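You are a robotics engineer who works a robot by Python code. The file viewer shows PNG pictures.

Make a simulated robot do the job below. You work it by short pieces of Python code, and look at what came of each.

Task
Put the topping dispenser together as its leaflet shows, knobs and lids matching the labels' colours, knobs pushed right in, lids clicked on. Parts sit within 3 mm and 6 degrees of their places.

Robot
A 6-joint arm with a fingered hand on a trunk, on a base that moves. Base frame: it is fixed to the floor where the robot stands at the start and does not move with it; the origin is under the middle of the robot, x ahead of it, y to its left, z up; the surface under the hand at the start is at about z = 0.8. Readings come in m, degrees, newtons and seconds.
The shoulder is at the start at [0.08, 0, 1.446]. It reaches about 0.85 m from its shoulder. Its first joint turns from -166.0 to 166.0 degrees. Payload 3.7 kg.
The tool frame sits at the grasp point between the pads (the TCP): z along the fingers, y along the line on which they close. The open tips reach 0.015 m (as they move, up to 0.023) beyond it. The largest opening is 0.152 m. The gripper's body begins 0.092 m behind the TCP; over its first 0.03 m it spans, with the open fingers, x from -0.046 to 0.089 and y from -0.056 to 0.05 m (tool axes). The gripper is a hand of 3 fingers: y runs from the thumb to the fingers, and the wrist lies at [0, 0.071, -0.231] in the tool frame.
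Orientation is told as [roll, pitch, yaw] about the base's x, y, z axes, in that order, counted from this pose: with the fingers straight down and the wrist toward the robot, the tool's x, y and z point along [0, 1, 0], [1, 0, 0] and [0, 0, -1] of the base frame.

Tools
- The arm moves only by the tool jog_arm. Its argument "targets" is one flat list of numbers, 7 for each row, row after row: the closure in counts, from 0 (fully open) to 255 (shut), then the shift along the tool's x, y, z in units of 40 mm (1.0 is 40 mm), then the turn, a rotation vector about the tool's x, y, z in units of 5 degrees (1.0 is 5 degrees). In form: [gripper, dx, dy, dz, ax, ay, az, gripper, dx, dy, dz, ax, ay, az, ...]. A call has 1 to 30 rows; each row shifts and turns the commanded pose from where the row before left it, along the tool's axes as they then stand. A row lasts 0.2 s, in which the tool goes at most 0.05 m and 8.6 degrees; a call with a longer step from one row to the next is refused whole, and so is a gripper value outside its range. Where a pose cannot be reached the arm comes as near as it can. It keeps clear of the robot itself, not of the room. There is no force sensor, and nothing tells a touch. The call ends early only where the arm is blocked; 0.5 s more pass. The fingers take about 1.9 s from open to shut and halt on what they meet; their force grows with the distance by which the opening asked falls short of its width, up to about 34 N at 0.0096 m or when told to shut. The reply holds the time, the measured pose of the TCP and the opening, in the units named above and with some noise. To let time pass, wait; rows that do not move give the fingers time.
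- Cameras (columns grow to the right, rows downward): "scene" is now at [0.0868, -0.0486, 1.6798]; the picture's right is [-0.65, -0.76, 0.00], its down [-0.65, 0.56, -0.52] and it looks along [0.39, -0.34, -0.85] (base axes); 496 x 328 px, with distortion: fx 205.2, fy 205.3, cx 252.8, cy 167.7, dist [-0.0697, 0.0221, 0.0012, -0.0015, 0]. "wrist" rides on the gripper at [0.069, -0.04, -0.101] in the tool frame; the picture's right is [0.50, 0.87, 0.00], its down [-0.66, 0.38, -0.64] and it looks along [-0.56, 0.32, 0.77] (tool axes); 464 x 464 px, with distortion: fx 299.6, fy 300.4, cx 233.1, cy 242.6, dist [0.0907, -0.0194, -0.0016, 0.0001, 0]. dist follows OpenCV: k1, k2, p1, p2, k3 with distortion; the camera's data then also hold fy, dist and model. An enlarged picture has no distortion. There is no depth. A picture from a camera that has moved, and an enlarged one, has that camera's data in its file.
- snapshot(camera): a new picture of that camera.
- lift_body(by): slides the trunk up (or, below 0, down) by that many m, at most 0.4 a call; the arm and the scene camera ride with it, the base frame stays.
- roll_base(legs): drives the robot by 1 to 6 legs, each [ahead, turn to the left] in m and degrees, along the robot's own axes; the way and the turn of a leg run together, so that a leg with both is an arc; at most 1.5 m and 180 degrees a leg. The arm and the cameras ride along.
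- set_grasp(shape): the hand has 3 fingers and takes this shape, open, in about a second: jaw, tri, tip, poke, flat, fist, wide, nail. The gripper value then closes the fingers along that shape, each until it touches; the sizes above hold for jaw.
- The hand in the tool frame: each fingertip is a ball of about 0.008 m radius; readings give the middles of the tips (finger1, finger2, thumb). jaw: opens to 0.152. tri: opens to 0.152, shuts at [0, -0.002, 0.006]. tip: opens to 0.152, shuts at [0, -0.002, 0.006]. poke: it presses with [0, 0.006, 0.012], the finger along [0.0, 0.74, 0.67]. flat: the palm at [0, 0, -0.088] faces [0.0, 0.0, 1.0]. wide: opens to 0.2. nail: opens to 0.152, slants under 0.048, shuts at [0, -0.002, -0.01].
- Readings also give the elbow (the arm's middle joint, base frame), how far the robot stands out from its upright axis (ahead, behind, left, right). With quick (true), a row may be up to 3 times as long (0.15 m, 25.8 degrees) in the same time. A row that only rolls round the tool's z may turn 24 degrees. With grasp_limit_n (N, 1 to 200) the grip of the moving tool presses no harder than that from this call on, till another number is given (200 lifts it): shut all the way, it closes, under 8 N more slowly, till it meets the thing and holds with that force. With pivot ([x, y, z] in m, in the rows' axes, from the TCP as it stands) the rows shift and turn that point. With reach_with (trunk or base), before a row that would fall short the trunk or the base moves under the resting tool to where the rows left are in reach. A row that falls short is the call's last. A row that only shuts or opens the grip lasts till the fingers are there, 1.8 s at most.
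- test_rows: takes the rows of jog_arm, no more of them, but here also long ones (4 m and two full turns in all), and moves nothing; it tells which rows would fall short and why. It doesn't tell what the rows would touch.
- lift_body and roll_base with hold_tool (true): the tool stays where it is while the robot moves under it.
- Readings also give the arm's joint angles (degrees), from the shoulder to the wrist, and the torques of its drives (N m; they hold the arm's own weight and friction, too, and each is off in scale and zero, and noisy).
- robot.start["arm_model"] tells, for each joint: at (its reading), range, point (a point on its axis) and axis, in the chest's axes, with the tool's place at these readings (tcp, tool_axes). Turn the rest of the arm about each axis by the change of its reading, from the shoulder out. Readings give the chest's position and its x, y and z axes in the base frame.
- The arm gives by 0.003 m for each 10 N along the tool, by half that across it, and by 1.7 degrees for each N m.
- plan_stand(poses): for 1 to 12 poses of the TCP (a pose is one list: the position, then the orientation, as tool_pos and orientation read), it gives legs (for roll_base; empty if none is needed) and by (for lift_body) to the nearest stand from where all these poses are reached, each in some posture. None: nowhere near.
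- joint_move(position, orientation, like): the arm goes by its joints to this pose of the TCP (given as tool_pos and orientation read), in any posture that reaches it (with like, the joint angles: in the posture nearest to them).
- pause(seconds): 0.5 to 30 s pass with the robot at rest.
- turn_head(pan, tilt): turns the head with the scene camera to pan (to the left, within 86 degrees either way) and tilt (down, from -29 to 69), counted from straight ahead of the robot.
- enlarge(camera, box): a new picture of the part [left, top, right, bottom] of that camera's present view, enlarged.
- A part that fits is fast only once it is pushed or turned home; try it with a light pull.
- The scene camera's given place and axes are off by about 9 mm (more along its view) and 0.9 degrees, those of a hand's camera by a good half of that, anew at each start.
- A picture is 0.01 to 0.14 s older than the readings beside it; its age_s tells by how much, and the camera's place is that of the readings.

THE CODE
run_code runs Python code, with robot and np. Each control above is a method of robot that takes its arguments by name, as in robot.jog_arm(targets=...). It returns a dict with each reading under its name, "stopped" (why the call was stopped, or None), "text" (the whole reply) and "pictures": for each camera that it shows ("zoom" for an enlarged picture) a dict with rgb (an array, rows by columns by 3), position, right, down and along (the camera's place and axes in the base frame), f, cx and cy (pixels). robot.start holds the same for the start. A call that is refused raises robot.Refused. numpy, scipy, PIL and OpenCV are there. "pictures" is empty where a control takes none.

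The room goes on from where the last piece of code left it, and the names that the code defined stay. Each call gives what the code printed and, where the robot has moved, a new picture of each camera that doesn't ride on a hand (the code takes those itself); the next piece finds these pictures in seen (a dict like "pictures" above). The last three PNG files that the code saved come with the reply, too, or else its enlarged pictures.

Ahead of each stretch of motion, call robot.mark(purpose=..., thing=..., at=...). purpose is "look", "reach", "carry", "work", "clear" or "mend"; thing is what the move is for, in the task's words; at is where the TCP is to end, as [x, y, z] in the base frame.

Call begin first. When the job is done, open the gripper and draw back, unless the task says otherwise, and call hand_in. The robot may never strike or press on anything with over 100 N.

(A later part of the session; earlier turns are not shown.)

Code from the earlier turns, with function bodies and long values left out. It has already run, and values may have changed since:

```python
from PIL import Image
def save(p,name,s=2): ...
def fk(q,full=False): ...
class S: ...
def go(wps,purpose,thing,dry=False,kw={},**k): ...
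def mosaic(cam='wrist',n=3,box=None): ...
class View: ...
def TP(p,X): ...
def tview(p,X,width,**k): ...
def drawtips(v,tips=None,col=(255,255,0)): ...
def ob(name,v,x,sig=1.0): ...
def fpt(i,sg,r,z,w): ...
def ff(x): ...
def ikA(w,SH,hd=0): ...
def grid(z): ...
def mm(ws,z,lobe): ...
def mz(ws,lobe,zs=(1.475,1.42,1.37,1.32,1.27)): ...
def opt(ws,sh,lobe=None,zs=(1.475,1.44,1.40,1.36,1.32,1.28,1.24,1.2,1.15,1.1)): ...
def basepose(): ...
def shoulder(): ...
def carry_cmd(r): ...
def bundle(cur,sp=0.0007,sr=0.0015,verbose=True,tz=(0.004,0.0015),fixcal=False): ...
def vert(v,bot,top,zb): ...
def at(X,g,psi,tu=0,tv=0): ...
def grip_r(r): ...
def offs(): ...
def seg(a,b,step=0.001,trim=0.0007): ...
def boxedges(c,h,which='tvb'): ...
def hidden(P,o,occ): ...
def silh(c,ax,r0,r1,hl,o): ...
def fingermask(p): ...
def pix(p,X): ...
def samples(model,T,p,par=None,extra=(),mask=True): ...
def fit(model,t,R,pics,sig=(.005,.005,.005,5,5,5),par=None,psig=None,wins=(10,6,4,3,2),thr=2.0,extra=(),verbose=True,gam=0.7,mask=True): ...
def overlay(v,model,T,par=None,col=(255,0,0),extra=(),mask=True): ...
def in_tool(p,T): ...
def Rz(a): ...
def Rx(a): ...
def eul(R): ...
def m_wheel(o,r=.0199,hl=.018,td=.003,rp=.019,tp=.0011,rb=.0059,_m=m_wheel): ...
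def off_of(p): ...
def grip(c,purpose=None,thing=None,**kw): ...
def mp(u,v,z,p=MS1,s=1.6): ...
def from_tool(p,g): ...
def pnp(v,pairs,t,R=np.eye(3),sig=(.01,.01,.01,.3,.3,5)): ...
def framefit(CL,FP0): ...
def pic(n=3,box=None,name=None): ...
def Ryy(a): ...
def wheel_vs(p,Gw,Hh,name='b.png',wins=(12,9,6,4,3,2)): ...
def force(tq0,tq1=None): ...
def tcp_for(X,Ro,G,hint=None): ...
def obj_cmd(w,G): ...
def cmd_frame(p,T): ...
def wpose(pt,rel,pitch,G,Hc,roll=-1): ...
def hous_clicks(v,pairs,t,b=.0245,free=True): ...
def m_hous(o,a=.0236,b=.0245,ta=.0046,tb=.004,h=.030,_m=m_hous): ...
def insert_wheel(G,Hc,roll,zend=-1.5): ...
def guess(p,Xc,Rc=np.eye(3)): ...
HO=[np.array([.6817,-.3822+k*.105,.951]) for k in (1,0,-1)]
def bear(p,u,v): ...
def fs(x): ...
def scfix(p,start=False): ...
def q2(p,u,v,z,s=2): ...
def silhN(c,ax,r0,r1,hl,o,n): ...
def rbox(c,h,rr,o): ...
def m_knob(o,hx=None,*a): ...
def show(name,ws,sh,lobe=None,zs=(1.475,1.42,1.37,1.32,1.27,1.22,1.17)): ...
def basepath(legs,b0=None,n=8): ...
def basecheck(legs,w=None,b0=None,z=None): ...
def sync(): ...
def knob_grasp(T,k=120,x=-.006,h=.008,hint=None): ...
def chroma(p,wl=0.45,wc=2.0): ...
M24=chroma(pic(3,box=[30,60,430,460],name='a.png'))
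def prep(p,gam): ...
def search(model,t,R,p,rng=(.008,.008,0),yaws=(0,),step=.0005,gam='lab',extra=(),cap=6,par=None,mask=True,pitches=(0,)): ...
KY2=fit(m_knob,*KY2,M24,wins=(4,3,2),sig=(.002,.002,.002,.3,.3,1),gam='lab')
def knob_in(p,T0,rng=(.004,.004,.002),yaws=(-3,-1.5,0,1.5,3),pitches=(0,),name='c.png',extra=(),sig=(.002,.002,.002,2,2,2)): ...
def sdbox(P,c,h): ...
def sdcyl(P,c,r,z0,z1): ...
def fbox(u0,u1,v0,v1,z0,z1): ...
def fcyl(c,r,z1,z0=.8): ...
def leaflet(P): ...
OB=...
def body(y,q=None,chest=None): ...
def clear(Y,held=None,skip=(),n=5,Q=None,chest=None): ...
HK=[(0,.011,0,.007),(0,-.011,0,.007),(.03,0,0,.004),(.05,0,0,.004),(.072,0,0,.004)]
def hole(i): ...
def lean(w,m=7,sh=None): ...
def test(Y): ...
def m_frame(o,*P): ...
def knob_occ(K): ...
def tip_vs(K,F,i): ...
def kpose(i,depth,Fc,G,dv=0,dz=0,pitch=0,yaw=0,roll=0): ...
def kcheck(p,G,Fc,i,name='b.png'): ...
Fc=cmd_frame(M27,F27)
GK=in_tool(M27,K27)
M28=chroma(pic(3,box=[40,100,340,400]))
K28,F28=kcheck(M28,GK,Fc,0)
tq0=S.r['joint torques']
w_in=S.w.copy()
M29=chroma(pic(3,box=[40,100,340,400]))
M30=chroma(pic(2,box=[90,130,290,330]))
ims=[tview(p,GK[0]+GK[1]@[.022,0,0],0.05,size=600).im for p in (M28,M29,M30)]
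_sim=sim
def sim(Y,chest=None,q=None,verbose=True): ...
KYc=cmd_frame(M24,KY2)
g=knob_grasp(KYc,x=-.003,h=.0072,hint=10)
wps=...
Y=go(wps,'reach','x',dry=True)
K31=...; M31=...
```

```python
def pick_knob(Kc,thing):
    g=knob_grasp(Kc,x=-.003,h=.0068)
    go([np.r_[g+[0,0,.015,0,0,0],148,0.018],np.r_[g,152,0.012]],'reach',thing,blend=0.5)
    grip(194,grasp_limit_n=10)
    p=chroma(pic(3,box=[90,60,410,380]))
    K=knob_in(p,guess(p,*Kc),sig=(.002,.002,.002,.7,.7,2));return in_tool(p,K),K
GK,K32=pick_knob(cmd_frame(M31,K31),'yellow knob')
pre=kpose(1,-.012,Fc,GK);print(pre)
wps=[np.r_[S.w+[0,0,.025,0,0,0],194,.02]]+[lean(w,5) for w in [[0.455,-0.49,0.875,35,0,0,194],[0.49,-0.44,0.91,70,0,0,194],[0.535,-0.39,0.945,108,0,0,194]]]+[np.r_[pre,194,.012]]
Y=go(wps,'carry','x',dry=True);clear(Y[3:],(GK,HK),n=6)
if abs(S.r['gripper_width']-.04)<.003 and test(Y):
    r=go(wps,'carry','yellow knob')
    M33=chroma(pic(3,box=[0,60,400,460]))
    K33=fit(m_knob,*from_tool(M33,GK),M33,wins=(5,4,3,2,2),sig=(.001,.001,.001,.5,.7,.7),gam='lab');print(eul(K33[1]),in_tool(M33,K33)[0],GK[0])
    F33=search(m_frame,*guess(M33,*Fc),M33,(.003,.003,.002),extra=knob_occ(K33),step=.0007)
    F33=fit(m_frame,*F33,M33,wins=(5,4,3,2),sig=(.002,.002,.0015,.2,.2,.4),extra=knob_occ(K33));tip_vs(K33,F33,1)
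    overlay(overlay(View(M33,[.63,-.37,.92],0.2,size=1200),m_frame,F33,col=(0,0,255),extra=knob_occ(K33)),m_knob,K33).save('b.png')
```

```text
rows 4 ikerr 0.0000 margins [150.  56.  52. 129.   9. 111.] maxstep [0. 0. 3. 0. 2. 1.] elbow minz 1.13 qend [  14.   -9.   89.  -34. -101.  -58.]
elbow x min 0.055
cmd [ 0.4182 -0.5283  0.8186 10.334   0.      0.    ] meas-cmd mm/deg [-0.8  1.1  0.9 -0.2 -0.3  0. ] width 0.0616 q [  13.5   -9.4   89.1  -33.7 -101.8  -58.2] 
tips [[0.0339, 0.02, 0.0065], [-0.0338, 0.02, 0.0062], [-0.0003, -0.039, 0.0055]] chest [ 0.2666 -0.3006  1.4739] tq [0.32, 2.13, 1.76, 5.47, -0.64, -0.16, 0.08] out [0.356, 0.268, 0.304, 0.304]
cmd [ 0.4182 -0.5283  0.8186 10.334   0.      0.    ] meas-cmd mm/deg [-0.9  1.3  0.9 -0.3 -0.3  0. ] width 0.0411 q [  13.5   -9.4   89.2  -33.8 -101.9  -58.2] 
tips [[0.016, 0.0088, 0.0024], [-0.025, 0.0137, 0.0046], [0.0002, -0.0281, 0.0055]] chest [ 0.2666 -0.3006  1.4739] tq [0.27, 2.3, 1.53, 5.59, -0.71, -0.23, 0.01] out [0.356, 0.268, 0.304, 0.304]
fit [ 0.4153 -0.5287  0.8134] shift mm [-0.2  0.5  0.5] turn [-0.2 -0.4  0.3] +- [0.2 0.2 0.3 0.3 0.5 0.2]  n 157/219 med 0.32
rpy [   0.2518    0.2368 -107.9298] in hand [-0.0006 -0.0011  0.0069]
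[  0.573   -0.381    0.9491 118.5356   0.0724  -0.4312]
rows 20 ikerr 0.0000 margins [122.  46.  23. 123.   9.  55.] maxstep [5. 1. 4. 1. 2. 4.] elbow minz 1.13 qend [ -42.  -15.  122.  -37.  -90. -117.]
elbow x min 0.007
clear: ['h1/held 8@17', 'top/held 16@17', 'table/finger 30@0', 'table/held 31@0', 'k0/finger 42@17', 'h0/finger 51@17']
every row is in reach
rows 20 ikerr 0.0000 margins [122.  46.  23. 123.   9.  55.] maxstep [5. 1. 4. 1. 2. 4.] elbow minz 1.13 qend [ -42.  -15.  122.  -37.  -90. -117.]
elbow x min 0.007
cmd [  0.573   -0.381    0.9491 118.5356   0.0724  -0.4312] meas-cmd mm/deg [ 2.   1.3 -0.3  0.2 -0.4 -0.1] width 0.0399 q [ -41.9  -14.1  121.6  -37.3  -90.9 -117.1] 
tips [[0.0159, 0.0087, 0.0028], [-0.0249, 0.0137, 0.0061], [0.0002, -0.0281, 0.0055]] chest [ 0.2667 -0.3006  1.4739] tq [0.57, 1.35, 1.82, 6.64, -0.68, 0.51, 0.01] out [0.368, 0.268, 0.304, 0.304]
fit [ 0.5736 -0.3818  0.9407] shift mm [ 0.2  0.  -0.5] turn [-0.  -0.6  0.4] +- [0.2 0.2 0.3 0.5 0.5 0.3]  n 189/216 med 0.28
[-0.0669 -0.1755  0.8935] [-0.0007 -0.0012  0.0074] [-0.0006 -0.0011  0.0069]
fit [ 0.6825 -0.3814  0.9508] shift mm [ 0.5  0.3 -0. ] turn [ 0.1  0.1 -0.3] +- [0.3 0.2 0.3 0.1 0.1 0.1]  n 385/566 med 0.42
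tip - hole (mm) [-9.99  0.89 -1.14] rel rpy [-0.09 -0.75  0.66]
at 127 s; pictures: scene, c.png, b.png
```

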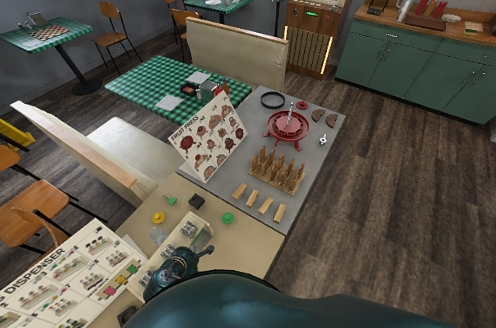

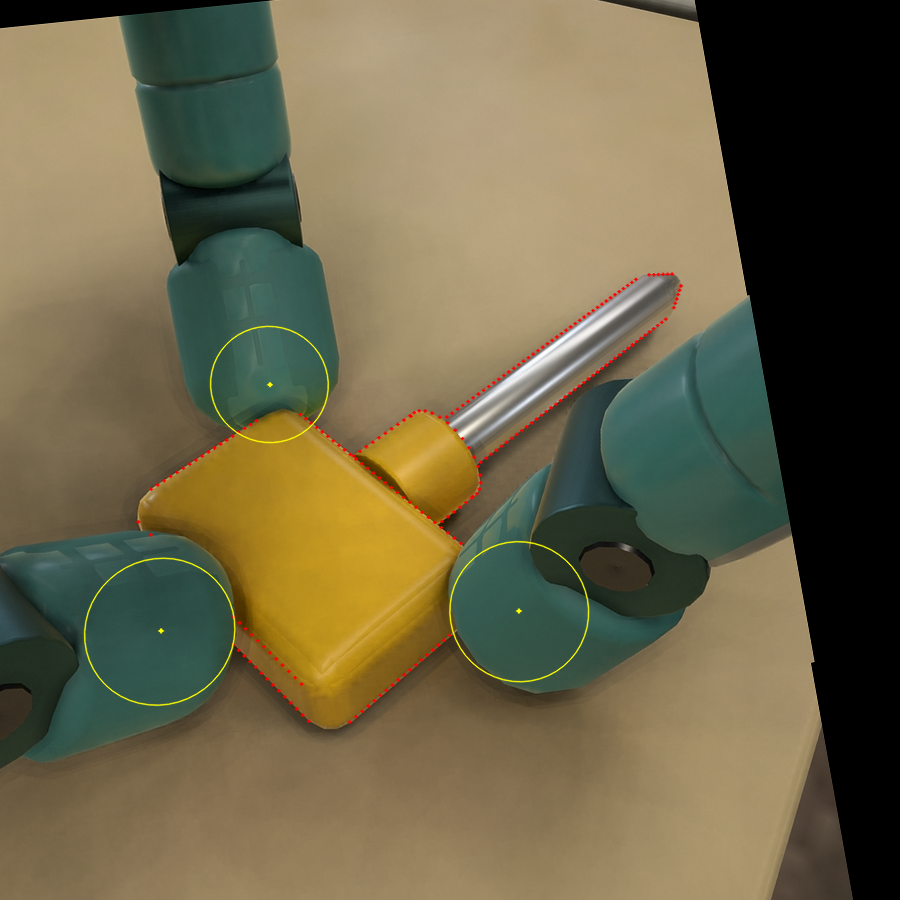

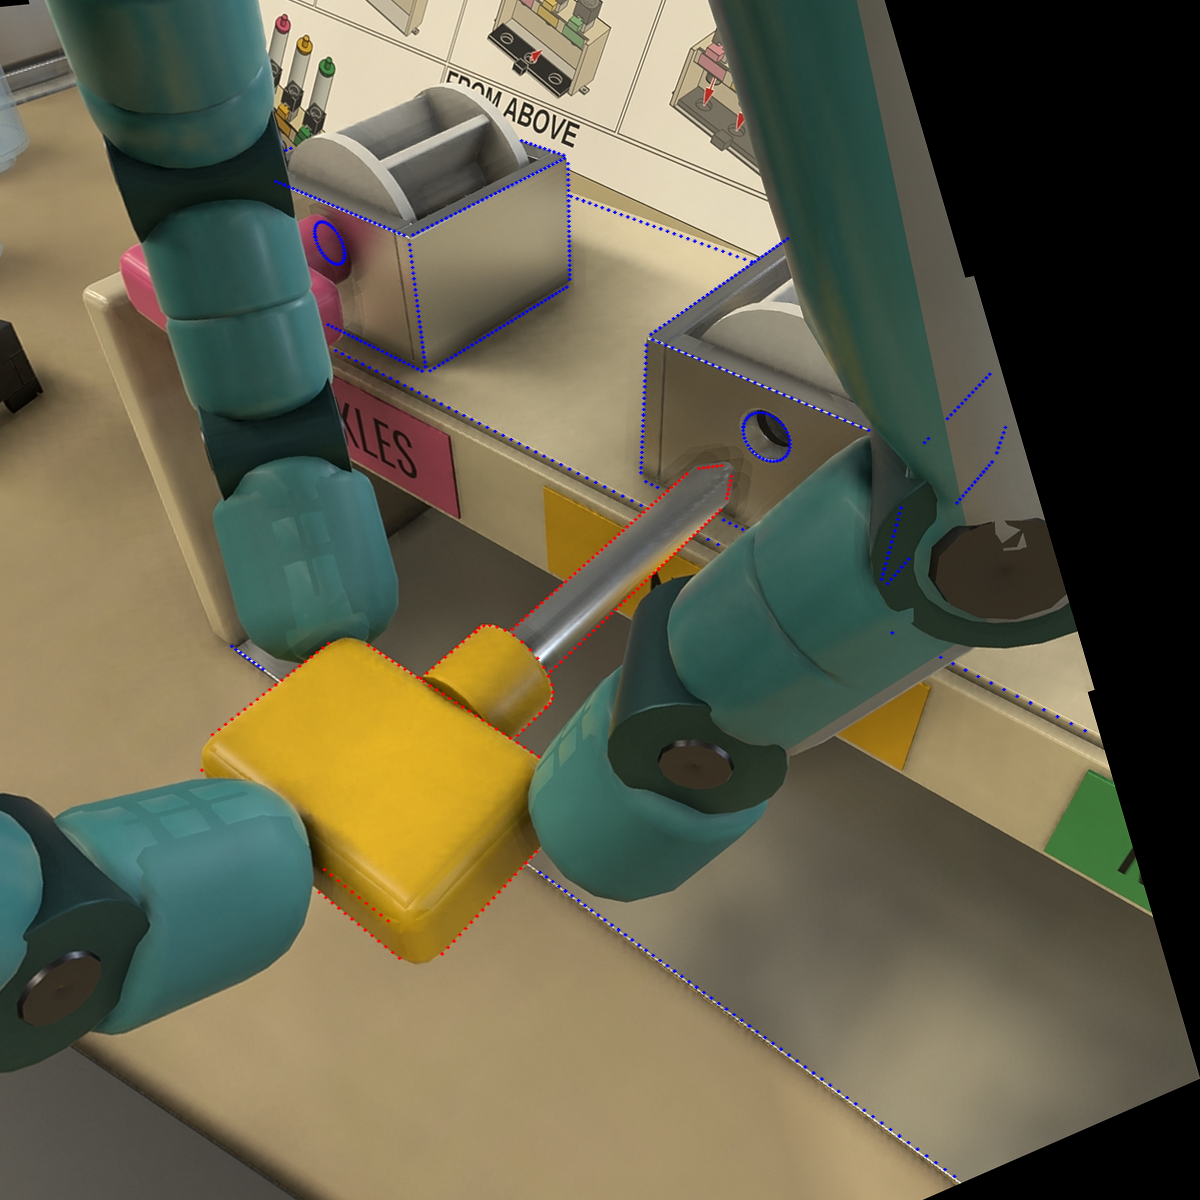

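```python
def slide_knob(i,Fc,G,thing):
    tq=S.r['joint torques']
    go([np.r_[kpose(i,-.004,Fc,G,dz=-.0003),194,.006],np.r_[kpose(i,.012,Fc,G,dz=-.0003),194,.004]],'carry',thing,blend=0.4,wmax=1);F=force(tq);print('F',F)
    if F[0]<-4: return False
    go([np.r_[kpose(i,.030,Fc,G,dz=-.0005),194,.007],np.r_[kpose(i,.0485,Fc,G,dz=-.0005),194,.005]],'carry',thing,blend=0.4,wmax=1);print('F',force(tq));return True
Fc=cmd_frame(M33,F33);GK=in_tool(M33,K33)
slide_knob(1,Fc,GK,'yellow knob')
M34=chroma(pic(3,box=[40,100,340,400]))
K34,F34=kcheck(M34,GK,Fc,1)
```

```text
rows 6 ikerr 0.0000 margins [123.  52.  26. 127.  23.  54.] maxstep [0. 1. 1. 0. 1. 0.] elbow minz 1.13 qend [ -41.  -10.  119.  -37.  -92. -118.]
elbow x min 0.041
cmd [  0.5951  -0.381    0.9508 117.8825  -0.684   -0.3416] meas-cmd mm/deg [-1.5  1.5 -1.3  0.1 -0.2  0.1] width 0.0398 q [ -40.9  -10.1  118.7  -37.1  -92.2 -118.2] 
tips [[0.0159, 0.0087, 0.0028], [-0.0249, 0.0137, 0.0061], [0.0002, -0.0281, 0.0055]] chest [ 0.2666 -0.3005  1.4739] tq [0.14, 2.05, 1.89, 6.08, -0.76, 0.72, 0.04] out [0.385, 0.268, 0.304, 0.304]
F [-1.1  0.5  1.5]
rows 8 ikerr 0.0000 margins [123.  56.  29. 127.  23.  53.] maxstep [0. 1. 1. 0. 0. 0.] elbow minz 1.13 qend [ -40.   -4.  113.  -37.  -91. -119.]
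elbow x min 0.060
cmd [  0.6316  -0.381    0.9505 117.8825  -0.684   -0.3416] meas-cmd mm/deg [-1.5  1.2 -0.5  0.1 -0.2  0.1] width 0.0395 q [ -40.    -4.   112.7  -36.8  -91.8 -119. ] 
tips [[0.0157, 0.0087, 0.0023], [-0.0249, 0.0137, 0.0061], [0.0002, -0.0281, 0.0055]] chest [ 0.2639 -0.3008  1.4745] tq [0.25, 4.65, 1.6, 5.92, -0.6, 1.04, 0.09] out [0.415, 0.268, 0.304, 0.304]
F [-2.6  0.4  0.3]
fit [ 0.6297 -0.3811  0.943 ] shift mm [ 0.1  0.1 -0. ] turn [0.2 0.2 0.1] +- [0.1 0.2 0.3 0.7 0.5 0.3]  n 114/124 med 0.28
rpy [ 0.3158 -1.4335  0.209 ] in hand [-0.0004 -0.001   0.0075]
fit [ 0.6816 -0.3807  0.9514] shift mm [ 1.1  0.3 -0.8] turn [-0.  -0.3  0. ] +- [0.2 0.2 0.3 0.1 0.1 0.1]  n 247/542 med 0.29
tip - hole (mm) [46.93 -0.19  2.43] rel rpy [ 0.25 -1.49  0.1 ]
collar - face [-4.45 -0.27  1.09]
at 131 s; pictures: scene, b.png
```

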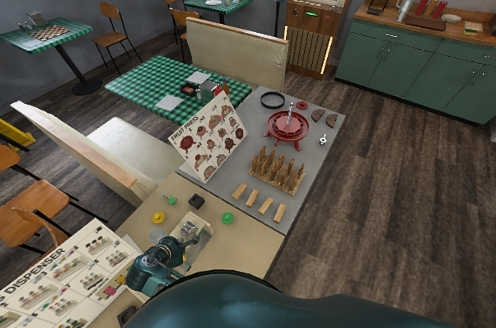

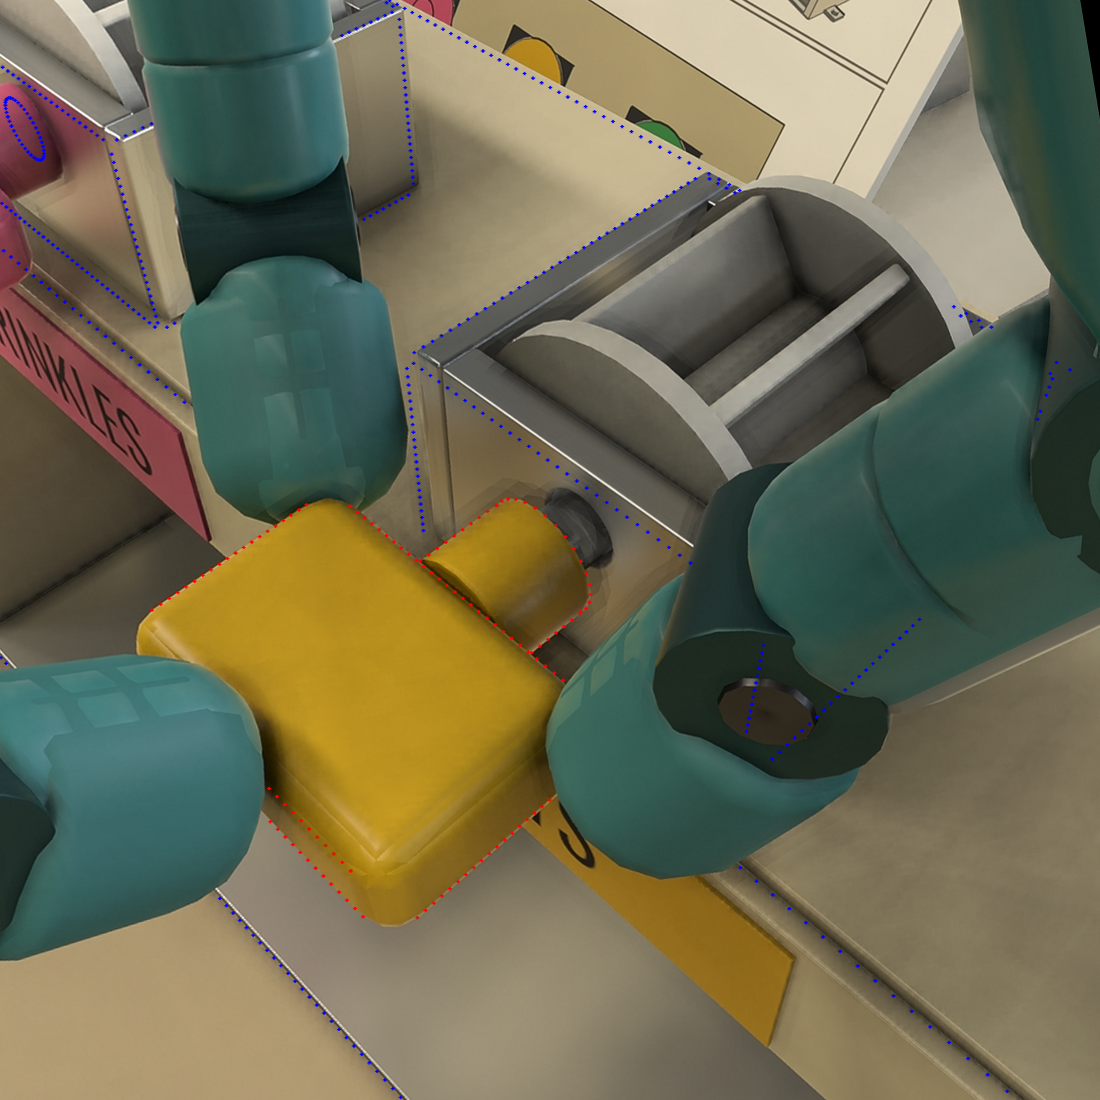

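```python
tq0=[0.25,3.4,1.6,6.1,-0.7,0.5,0.0];w_in=S.w.copy()
r=go([np.r_[S.w+[.008,0,0,0,0,0],194,.002]],'work','yellow knob',blend=0.3);print('F',force(tq0))
M35=chroma(pic(2,box=[90,130,290,330]))
Image.fromarray(np.hstack([tview(p,GK[0]+GK[1]@[.022,0,0],0.07,size=700).im for p in (M34,M35)])).save('a.png')
```

```text
rows 5 ikerr 0.0000 margins [124.  62.  35. 127.  24.  53.] maxstep [0. 0. 0. 0. 0. 0.] elbow minz 1.13 qend [ -40.   -2.  111.  -37.  -91. -119.]
elbow x min 0.090
cmd [  0.6396  -0.381    0.9505 117.8825  -0.684   -0.3416] meas-cmd mm/deg [-4.1  1.7  0.2 -0.1 -0.3  0.1] width 0.0397 q [ -39.9   -2.7  111.3  -36.8  -92.  -119.2] 
tips [[0.0165, 0.0095, 0.0035], [-0.0249, 0.0137, 0.0061], [0.0002, -0.0281, 0.0055]] chest [ 0.2631 -0.3004  1.474 ] tq [0.03, 6.43, 1.43, 5.95, -0.39, 2.62, 0.56] out [0.42, 0.268, 0.304, 0.304]
F [-8.6  1.2  5.3]
at 132 s; pictures: scene, a.png
```

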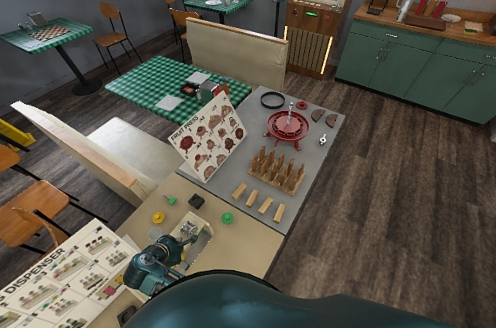

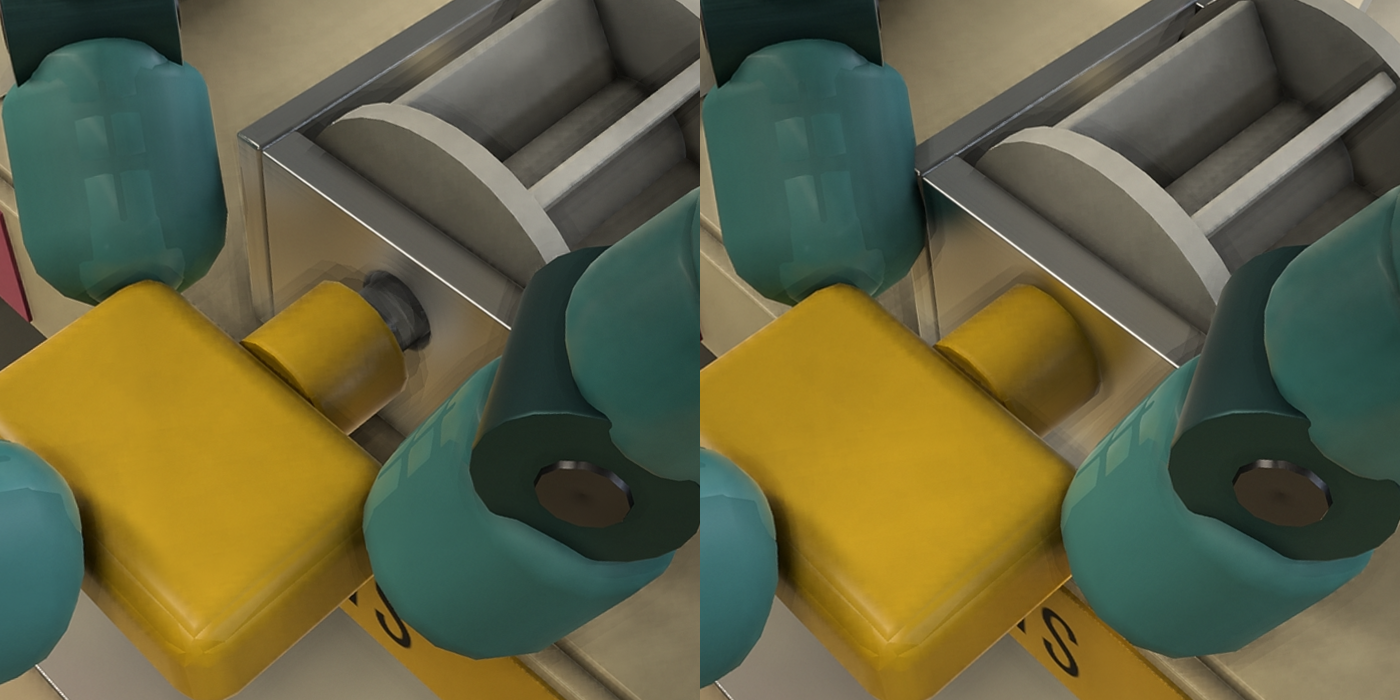

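```python
r=go([np.r_[S.w+[-.007,0,0,0,0,0],194,.003]],'work','yellow knob',blend=0.3);F=force(tq0);print('F',F)
M36=chroma(pic(2,box=[90,130,290,330]))
Image.fromarray(np.hstack([tview(p,GK[0]+GK[1]@[.022,0,0],0.05,size=600).im for p in (M35,M36)])).save('a.png')
OB['k1']=fbox(.622,.658,HO[1][1]-.018,HO[1][1]+.018,.935,.949)
OB['capR']=fcyl((.80,-.629),.038,.837);OB['lidY']=fcyl((.904,-.47),.031,.832);OB['lidG']=fcyl((.62,-.638),.031,.832)
MS3=scfix(mosaic('scene',2,box=[135,165,245,245]));save(MS3,'b.png',1.4)
KG=search(m_knob,[.9077,-.5693,.811],Rz(-1),MS3,(.01,.01,0),np.arange(-3,3.1,1),mask=False)
KG=fit(m_knob,*KG,MS3,wins=(3,2,2),sig=(.002,.002,.0003,.3,.3,1),gam='lab',mask=False);print(eul(KG[1]))
```

```text
rows 3 ikerr 0.0000 margins [124.  63.  35. 127.  24.  53.] maxstep [0. 0. 1. 0. 0. 0.] elbow minz 1.13 qend [ -40.   -3.  112.  -37.  -91. -119.]
elbow x min 0.091
cmd [  0.6326  -0.381    0.9505 117.8825  -0.684   -0.3416] meas-cmd mm/deg [ 0.7  1.9 -0.1  0.1  0.   0.1] width 0.0382 q [ -40.    -3.5  112.2  -36.8  -91.7 -118.9] 
tips [[0.0165, 0.0095, 0.0035], [-0.0233, 0.0127, 0.0052], [-0.0003, -0.0264, 0.0047]] chest [ 0.2649 -0.3012  1.4737] tq [-0.67, 2.71, 1.75, 6.15, -0.5, 0.22, -0.03] out [0.417, 0.268, 0.304, 0.304]
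F [ 1.4 -1.8 -0.7]
fit [ 0.9046 -0.5685  0.811 ] shift mm [ 0.9 -0.2  0. ] turn [-0.   0.   0.8] +- [0.4 0.3 0.3 0.3 0.3 0.5]  n 205/266 med 0.30
[-0.0081  0.0071 -0.1868]
at 133 s; pictures: scene, a.png, b.png
```

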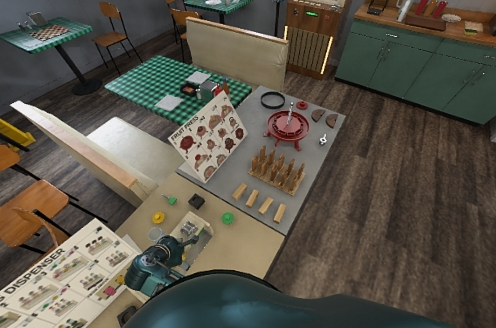

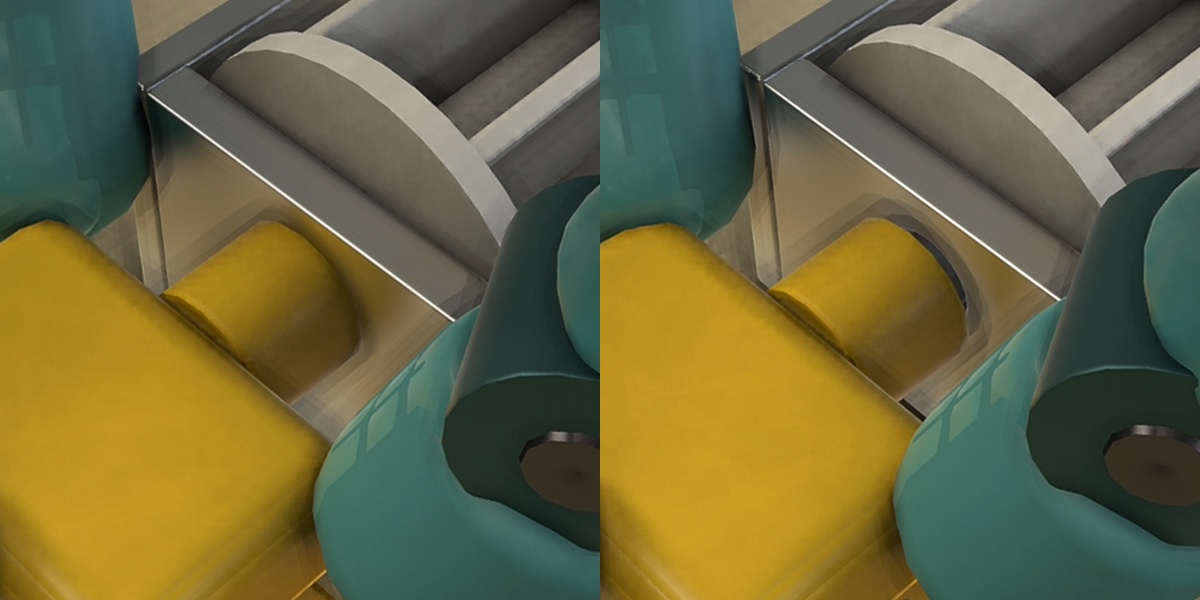

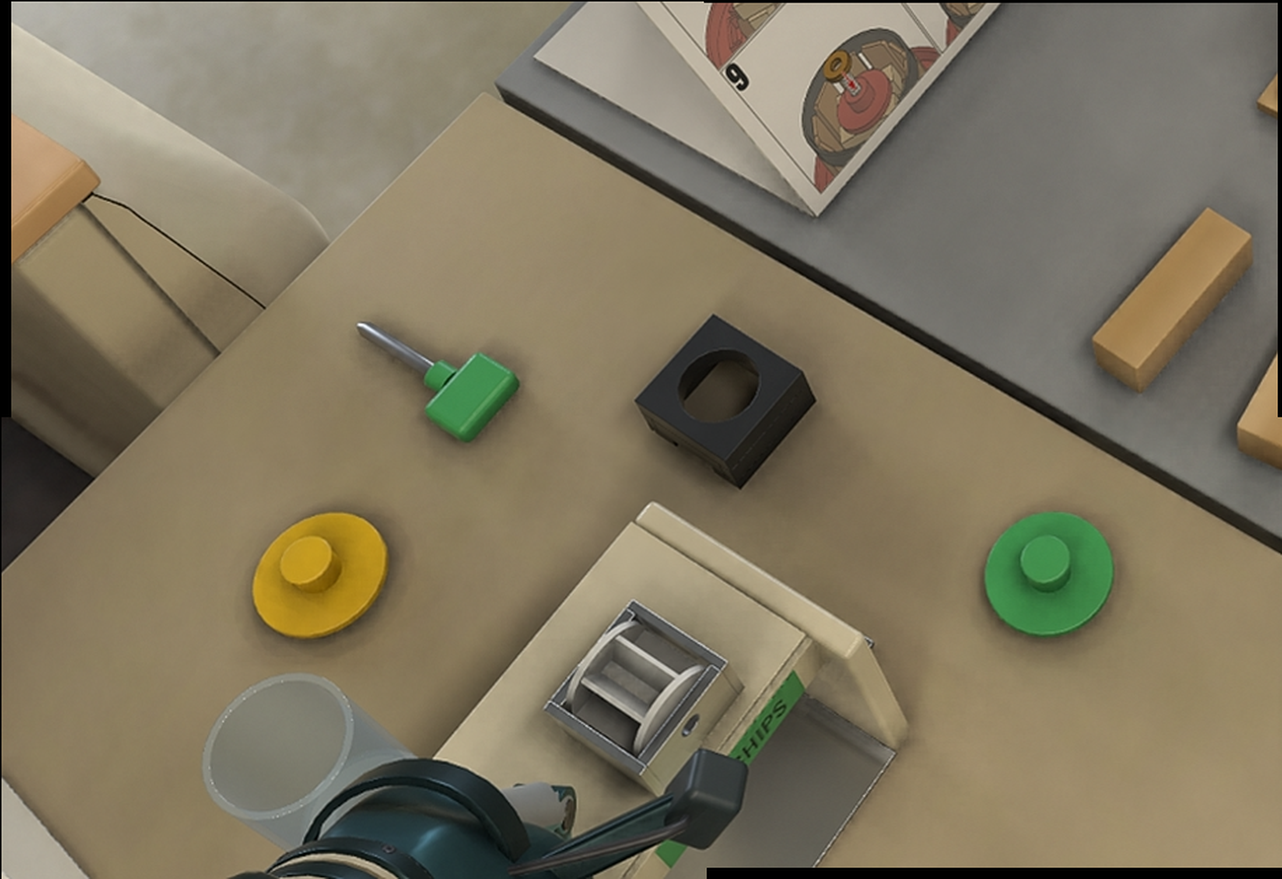

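```python
K36=knob_in(M36,from_tool(M36,GK),rng=(.003,.001,.001),yaws=(-1,0,1),name=None,sig=(.002,.001,.001,1,1,1));G36=in_tool(M36,K36)
c=(G36[1].T@-G36[0])[0];print('TCP along knob',c)
r=grip(168,'mend','yellow knob')
r=go([np.r_[S.w+[-.005-c,0,0,0,0,0],168,.004]],'mend','yellow knob',blend=0.3)
r=grip(194,grasp_limit_n=10);tq0=S.r['joint torques']
M37=chroma(pic(2,box=[90,130,290,330]))
K37=knob_in(M37,from_tool(M37,(G36[0]+G36[1]@[.005+c,0,0],G36[1])),rng=(.003,.001,.001),yaws=(-1,0,1),name='c.png',sig=(.002,.001,.001,1,1,1));G37=in_tool(M37,K37);print((G37[1].T@-G37[0]))
```

```text
fit [ 0.6327 -0.3812  0.9428] shift mm [-0.3 -0.4  0.9] turn [ 0.2 -0.6 -0.2] +- [0.2 0.2 0.3 0.7 0.5 0.3]  n 102/214 med 0.29
rpy [ 0.3109 -0.2225  0.9985] in hand [-0.0003 -0.001   0.0075]
TCP along knob -0.0005539483962376114
cmd [  0.6326  -0.381    0.9505 117.8825  -0.684   -0.3416] meas-cmd mm/deg [ 0.5  1.7  0.3  0.1 -0.   0.2] width 0.0524 q [ -40.    -3.7  112.3  -36.8  -91.7 -118.9] 
tips [[0.0269, 0.0156, 0.0059], [-0.03, 0.0176, 0.0061], [0.0001, -0.034, 0.0065]] chest [ 0.2648 -0.301   1.4738] tq [0.0, 4.09, 1.26, 6.41, -0.72, 0.57, 0.02] out [0.42, 0.268, 0.304, 0.304]
rows 2 ikerr 0.0000 margins [124.  62.  34. 127.  23.  53.] maxstep [0. 0. 0. 0. 0. 0.] elbow minz 1.13 qend [ -40.   -4.  113.  -37.  -92. -119.]
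elbow x min 0.087
cmd [  0.6281  -0.381    0.9505 117.8825  -0.684   -0.3416] meas-cmd mm/deg [ 0.7  0.7  0.5  0.1 -0.   0.2] width 0.0533 q [ -40.1   -4.3  113.2  -36.8  -92.  -119. ] 
tips [[0.0291, 0.018, 0.0058], [-0.03, 0.0176, 0.0061], [0.0001, -0.034, 0.0065]] chest [ 0.2647 -0.301   1.4738] tq [-0.12, 3.95, 1.44, 5.79, -0.86, 0.64, 0.03] out [0.417, 0.268, 0.304, 0.304]
cmd [  0.6281  -0.381    0.9505 117.8825  -0.684   -0.3416] meas-cmd mm/deg [ 1.1  0.8  0.3  0.1 -0.   0.2] width 0.0413 q [ -40.1   -4.3  113.2  -36.8  -92.  -119. ] 
tips [[0.0131, 0.007, 0.0011], [-0.0248, 0.0142, 0.0049], [-0.0006, -0.0283, 0.0046]] chest [ 0.265  -0.301   1.4738] tq [0.58, 3.66, 2.24, 6.03, -0.68, 0.53, -0.02] out [0.414, 0.268, 0.304, 0.304]
fit [ 0.6327 -0.3815  0.9445] shift mm [-0.1 -0.3  0.7] turn [ 0.4  0.7 -0.1] +- [0.2 0.2 0.3 0.7 0.4 0.3]  n 108/210 med 0.41
rpy [ 0.7197  0.5308 -0.0286] in hand [-0.004  -0.0028  0.007 ]
[-0.0048  0.0007  0.007 ]
at 137 s; pictures: scene, c.png
```

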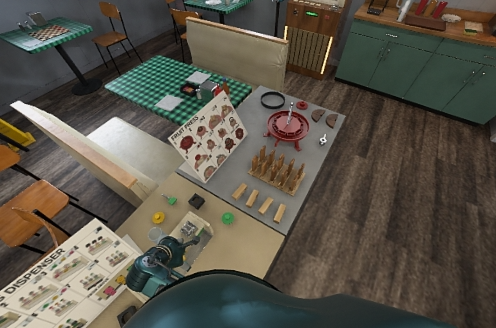

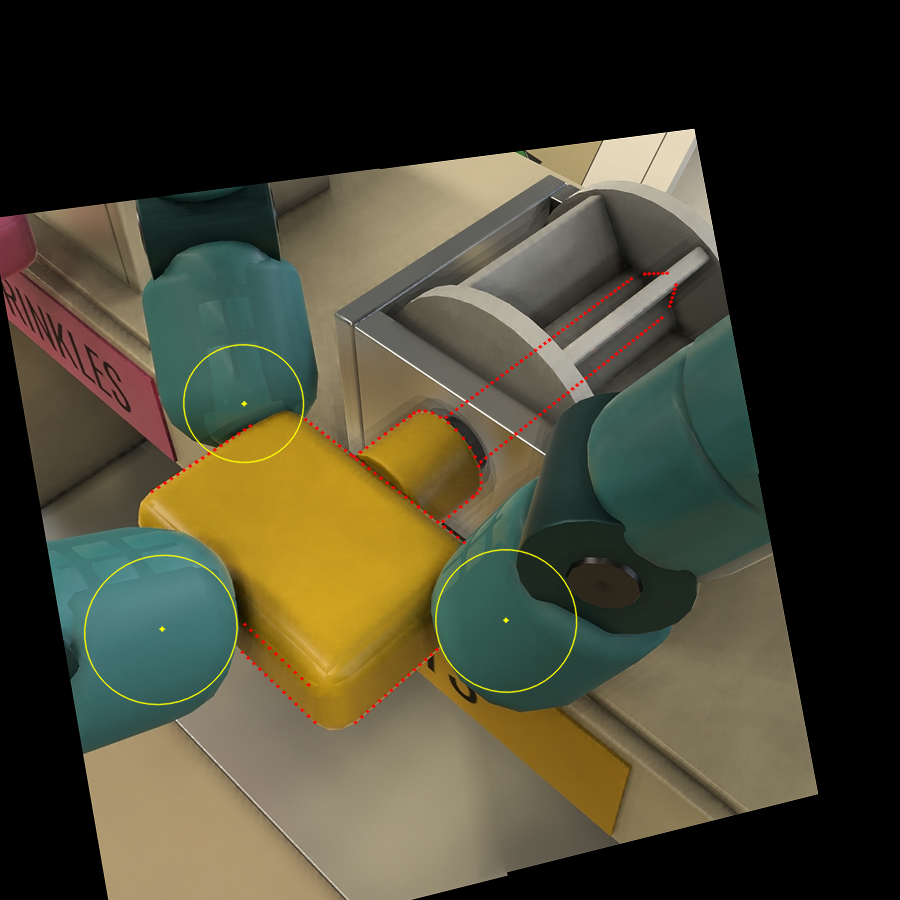

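```python
def press_pull(G,push,pull,thing):
    tq=S.r['joint torques'];w=S.w.copy()
    go([np.r_[w+[push,0,0,0,0,0],194,.002]],'work',thing,blend=0.3);print('F push',force(tq))
    a=pic(2,box=[90,130,290,330])
    go([np.r_[w+[pull,0,0,0,0,0],194,.003]],'work',thing,blend=0.3);print('F pull',force(tq))
    b=pic(2,box=[90,130,290,330])
    Image.fromarray(np.hstack([tview(p,G[0]+G[1]@[.022,0,0],0.05,size=700).im for p in (a,b)])).save('a.png');return a,b
M38,M39=press_pull(G37,.0078,-.0005,'yellow knob')
```

```text
rows 5 ikerr 0.0000 margins [124.  62.  34. 127.  23.  53.] maxstep [0. 0. 0. 0. 0. 0.] elbow minz 1.13 qend [ -40.   -3.  112.  -37.  -91. -119.]
elbow x min 0.087
cmd [  0.6359  -0.381    0.9505 117.8825  -0.684   -0.3416] meas-cmd mm/deg [-3.9  1.1  0.3 -0.  -0.3  0.1] width 0.0392 q [ -40.    -3.3  112.   -36.8  -92.1 -119.3] 
tips [[0.0139, 0.007, 0.0022], [-0.0252, 0.0139, 0.0062], [0.0003, -0.0279, 0.0057]] chest [ 0.2631 -0.3009  1.473 ] tq [0.26, 7.7, 1.26, 6.61, -0.5, 2.65, 0.49] out [0.417, 0.268, 0.304, 0.304]
F push [-8.2  1.   2. ]
rows 4 ikerr 0.0000 margins [124.  62.  34. 127.  23.  53.] maxstep [0. 0. 0. 0. 0. 0.] elbow minz 1.13 qend [ -40.   -4.  113.  -37.  -92. -119.]
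elbow x min 0.087
cmd [  0.6276  -0.381    0.9505 117.8825  -0.684   -0.3416] meas-cmd mm/deg [ 1.3  0.6  1.2  0.1 -0.1  0.1] width 0.0393 q [ -40.    -4.3  113.2  -36.8  -91.9 -119.1] 
tips [[0.0123, 0.0071, 0.001], [-0.0252, 0.0139, 0.0062], [0.0003, -0.0279, 0.0057]] chest [ 0.2658 -0.3005  1.4734] tq [-0.1, 3.78, 1.63, 6.01, -0.78, 0.58, 0.05] out [0.414, 0.268, 0.304, 0.304]
F pull [-0.4 -0.5  0.2]
at 139 s; pictures: scene, a.png
```

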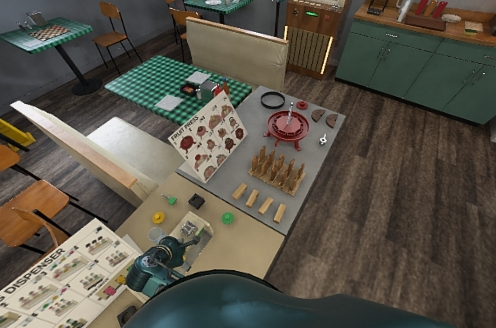

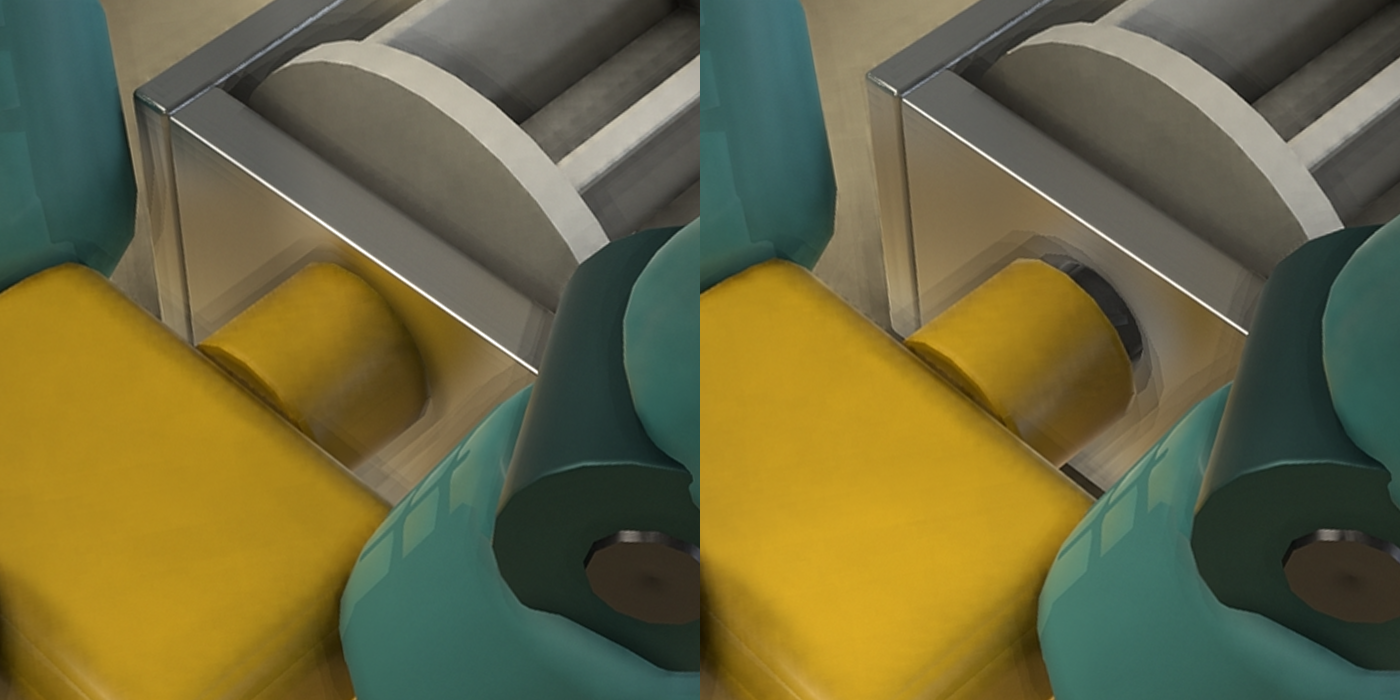

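```python
r=go([np.r_[S.w+[-.003,0,0,0,0,0],194,.003]],'work','yellow knob',blend=0.3);print('F',force(tq0))
M40=pic(2,box=[90,130,290,330])
Image.fromarray(np.hstack([tview(p,G37[0]+G37[1]@[.030,0,0.005],0.06,size=600).im for p in (M38,M39,M40)])).save('a.png')
```

```text
rows 2 ikerr 0.0000 margins [124.  61.  33. 127.  23.  53.] maxstep [0. 0. 0. 0. 0. 0.] elbow minz 1.13 qend [ -40.   -5.  114.  -37.  -92. -119.]
elbow x min 0.083
cmd [  0.6246  -0.381    0.9505 117.8825  -0.684   -0.3416] meas-cmd mm/deg [ 0.4  0.2  1.3  0.1 -0.1  0.1] width 0.0389 q [ -40.1   -4.8  113.6  -36.8  -92.  -119. ] 
tips [[0.0123, 0.0071, 0.001], [-0.0252, 0.0139, 0.0062], [0.0003, -0.0279, 0.0057]] chest [ 0.2661 -0.3004  1.4734] tq [0.34, 4.24, 2.1, 5.98, -0.85, 0.51, 0.08] out [0.411, 0.268, 0.304, 0.304]
F [-0.7 -0.1  0.1]
at 140 s; pictures: scene, a.png
```

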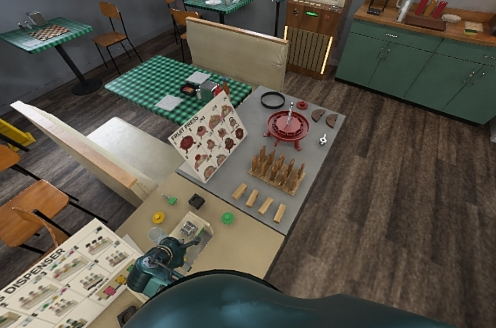

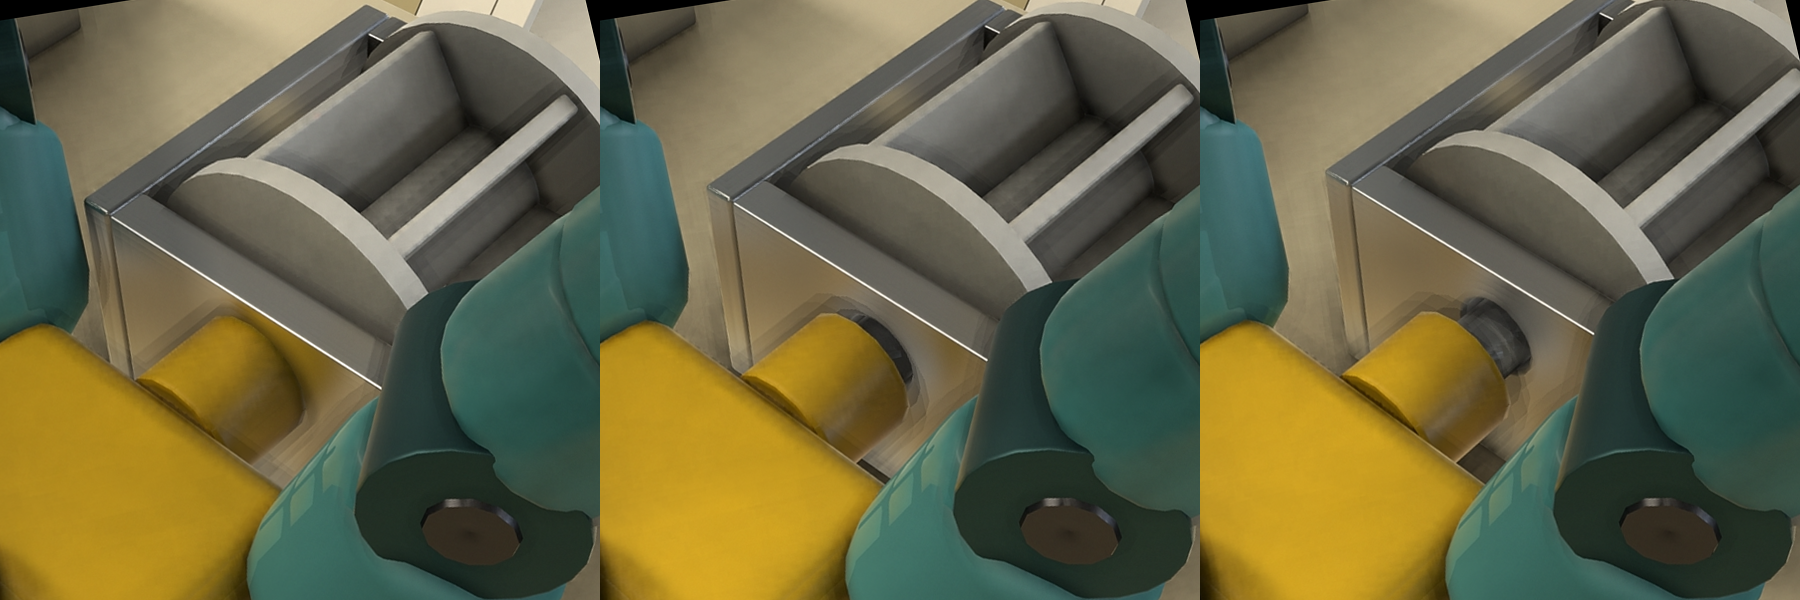

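```python
def triple(p,G,Fc,i,name=None):
    prep(p,'lab');F0=guess(p,*Fc);K0=from_tool(p,G)
    F=search(m_frame,*F0,p,(.006,.003,.002),extra=knob_occ(K0),step=.0005)
    F=fit(m_frame,*F,p,wins=(4,3,2),sig=(.0015,.0015,.001,.15,.15,.3),extra=knob_occ(K0),verbose=False)
    hc=F[0]+F[1]@[0,.105*(1-i),0];hs=[('box',hc+[0,0,-.015],[.0236,.0245,.015],F[1])]
    K=search(m_knob,*K0,p,(.002,.001,.001),yaws=(-1,0,1),step=.0005,extra=hs)
    K=fit(m_knob,*K,p,wins=(4,3,2),sig=(.002,.001,.001,1,1,1),gam='lab',extra=hs,verbose=False)
    ex2=[('box',hc+[s*.0213,0,-.015],[.0023,.0245,.015]) for s in(1,-1)]+[('box',hc+[0,s*.0225,-.015],[.0236,.002,.015]) for s in(1,-1)]
    Wl=search(m_wheel,hc-[0,0,.009],F[1],p,(.002,.001,.001),step=.0004,extra=ex2,gam=0.7)
    Wl=fit(m_wheel,*Wl,p,wins=(4,3,2),sig=(.001,.001,.001,3,1,1),extra=ex2,verbose=False)
    c=F[1].T@(K[0]+K[1]@[.0238,0,0]-hc)-[-.0236,0,-.009]
    print('collar',(c*1e3).round(1),'rpy',eul(F[1].T@K[1]).round(1),'wheel',((F[1].T@(Wl[0]-hc)+[0,0,.009])*1e3).round(1),eul(F[1].T@Wl[1]).round(1))
    v=View(p,K[0]+K[1]@[.035,0,0.003],0.085,size=700);overlay(overlay(overlay(v,m_knob,K,extra=hs),m_frame,F,col=(0,0,255),extra=knob_occ(K)),m_wheel,Wl,col=(255,0,255),extra=ex2)
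    return v.im,K,F,Wl
G28=in_tool(M28,K28);Fp=cmd_frame(M28,F28)
o=[triple(p,G28,Fp,0) for p in (M28,M29,M30)]+[triple(p,G,Fc,1) for p,G in ((M34,GK),(M38,G37),(M40,G37))]
Image.fromarray(np.vstack([np.hstack([x[0] for x in o[:3]]),np.hstack([x[0] for x in o[3:]])])).save('a.png')
```

```text
collar [-1.6  1.2 -1.1] rpy [ 0.3 -1.1  0.7] wheel [-0.1  1.1 -1.1] [-1.5 -0.3  0.7]
collar [ 0.1  1.9 -1.1] rpy [ 0.5 -1.   0.5] wheel [-0.2  1.5 -1. ] [-0.9  0.4  0.5]
collar [ 0.3  2.1 -1.9] rpy [ 0.3 -1.4  0.1] wheel [-0.7  1.4 -1.1] [0.3 0.3 0.6]
collar [-5.3  0.7 -0.2] rpy [ 0.1 -0.9  0.5] wheel [-1.8  0.1  1.1] [-0.9 -0.3 -0.1]
collar [-1.5 -0.8  1.2] rpy [0.7 0.1 0.1] wheel [-1.  -0.9  1. ] [-0.7 -0.4 -0.2]
collar [-5.8  0.4  0. ] rpy [ 0.4 -0.5 -0.2] wheel [-0.9 -0.4  0.6] [-1.  -0.8 -0.5]
at 140 s; pictures: none, as the robot has not moved
```

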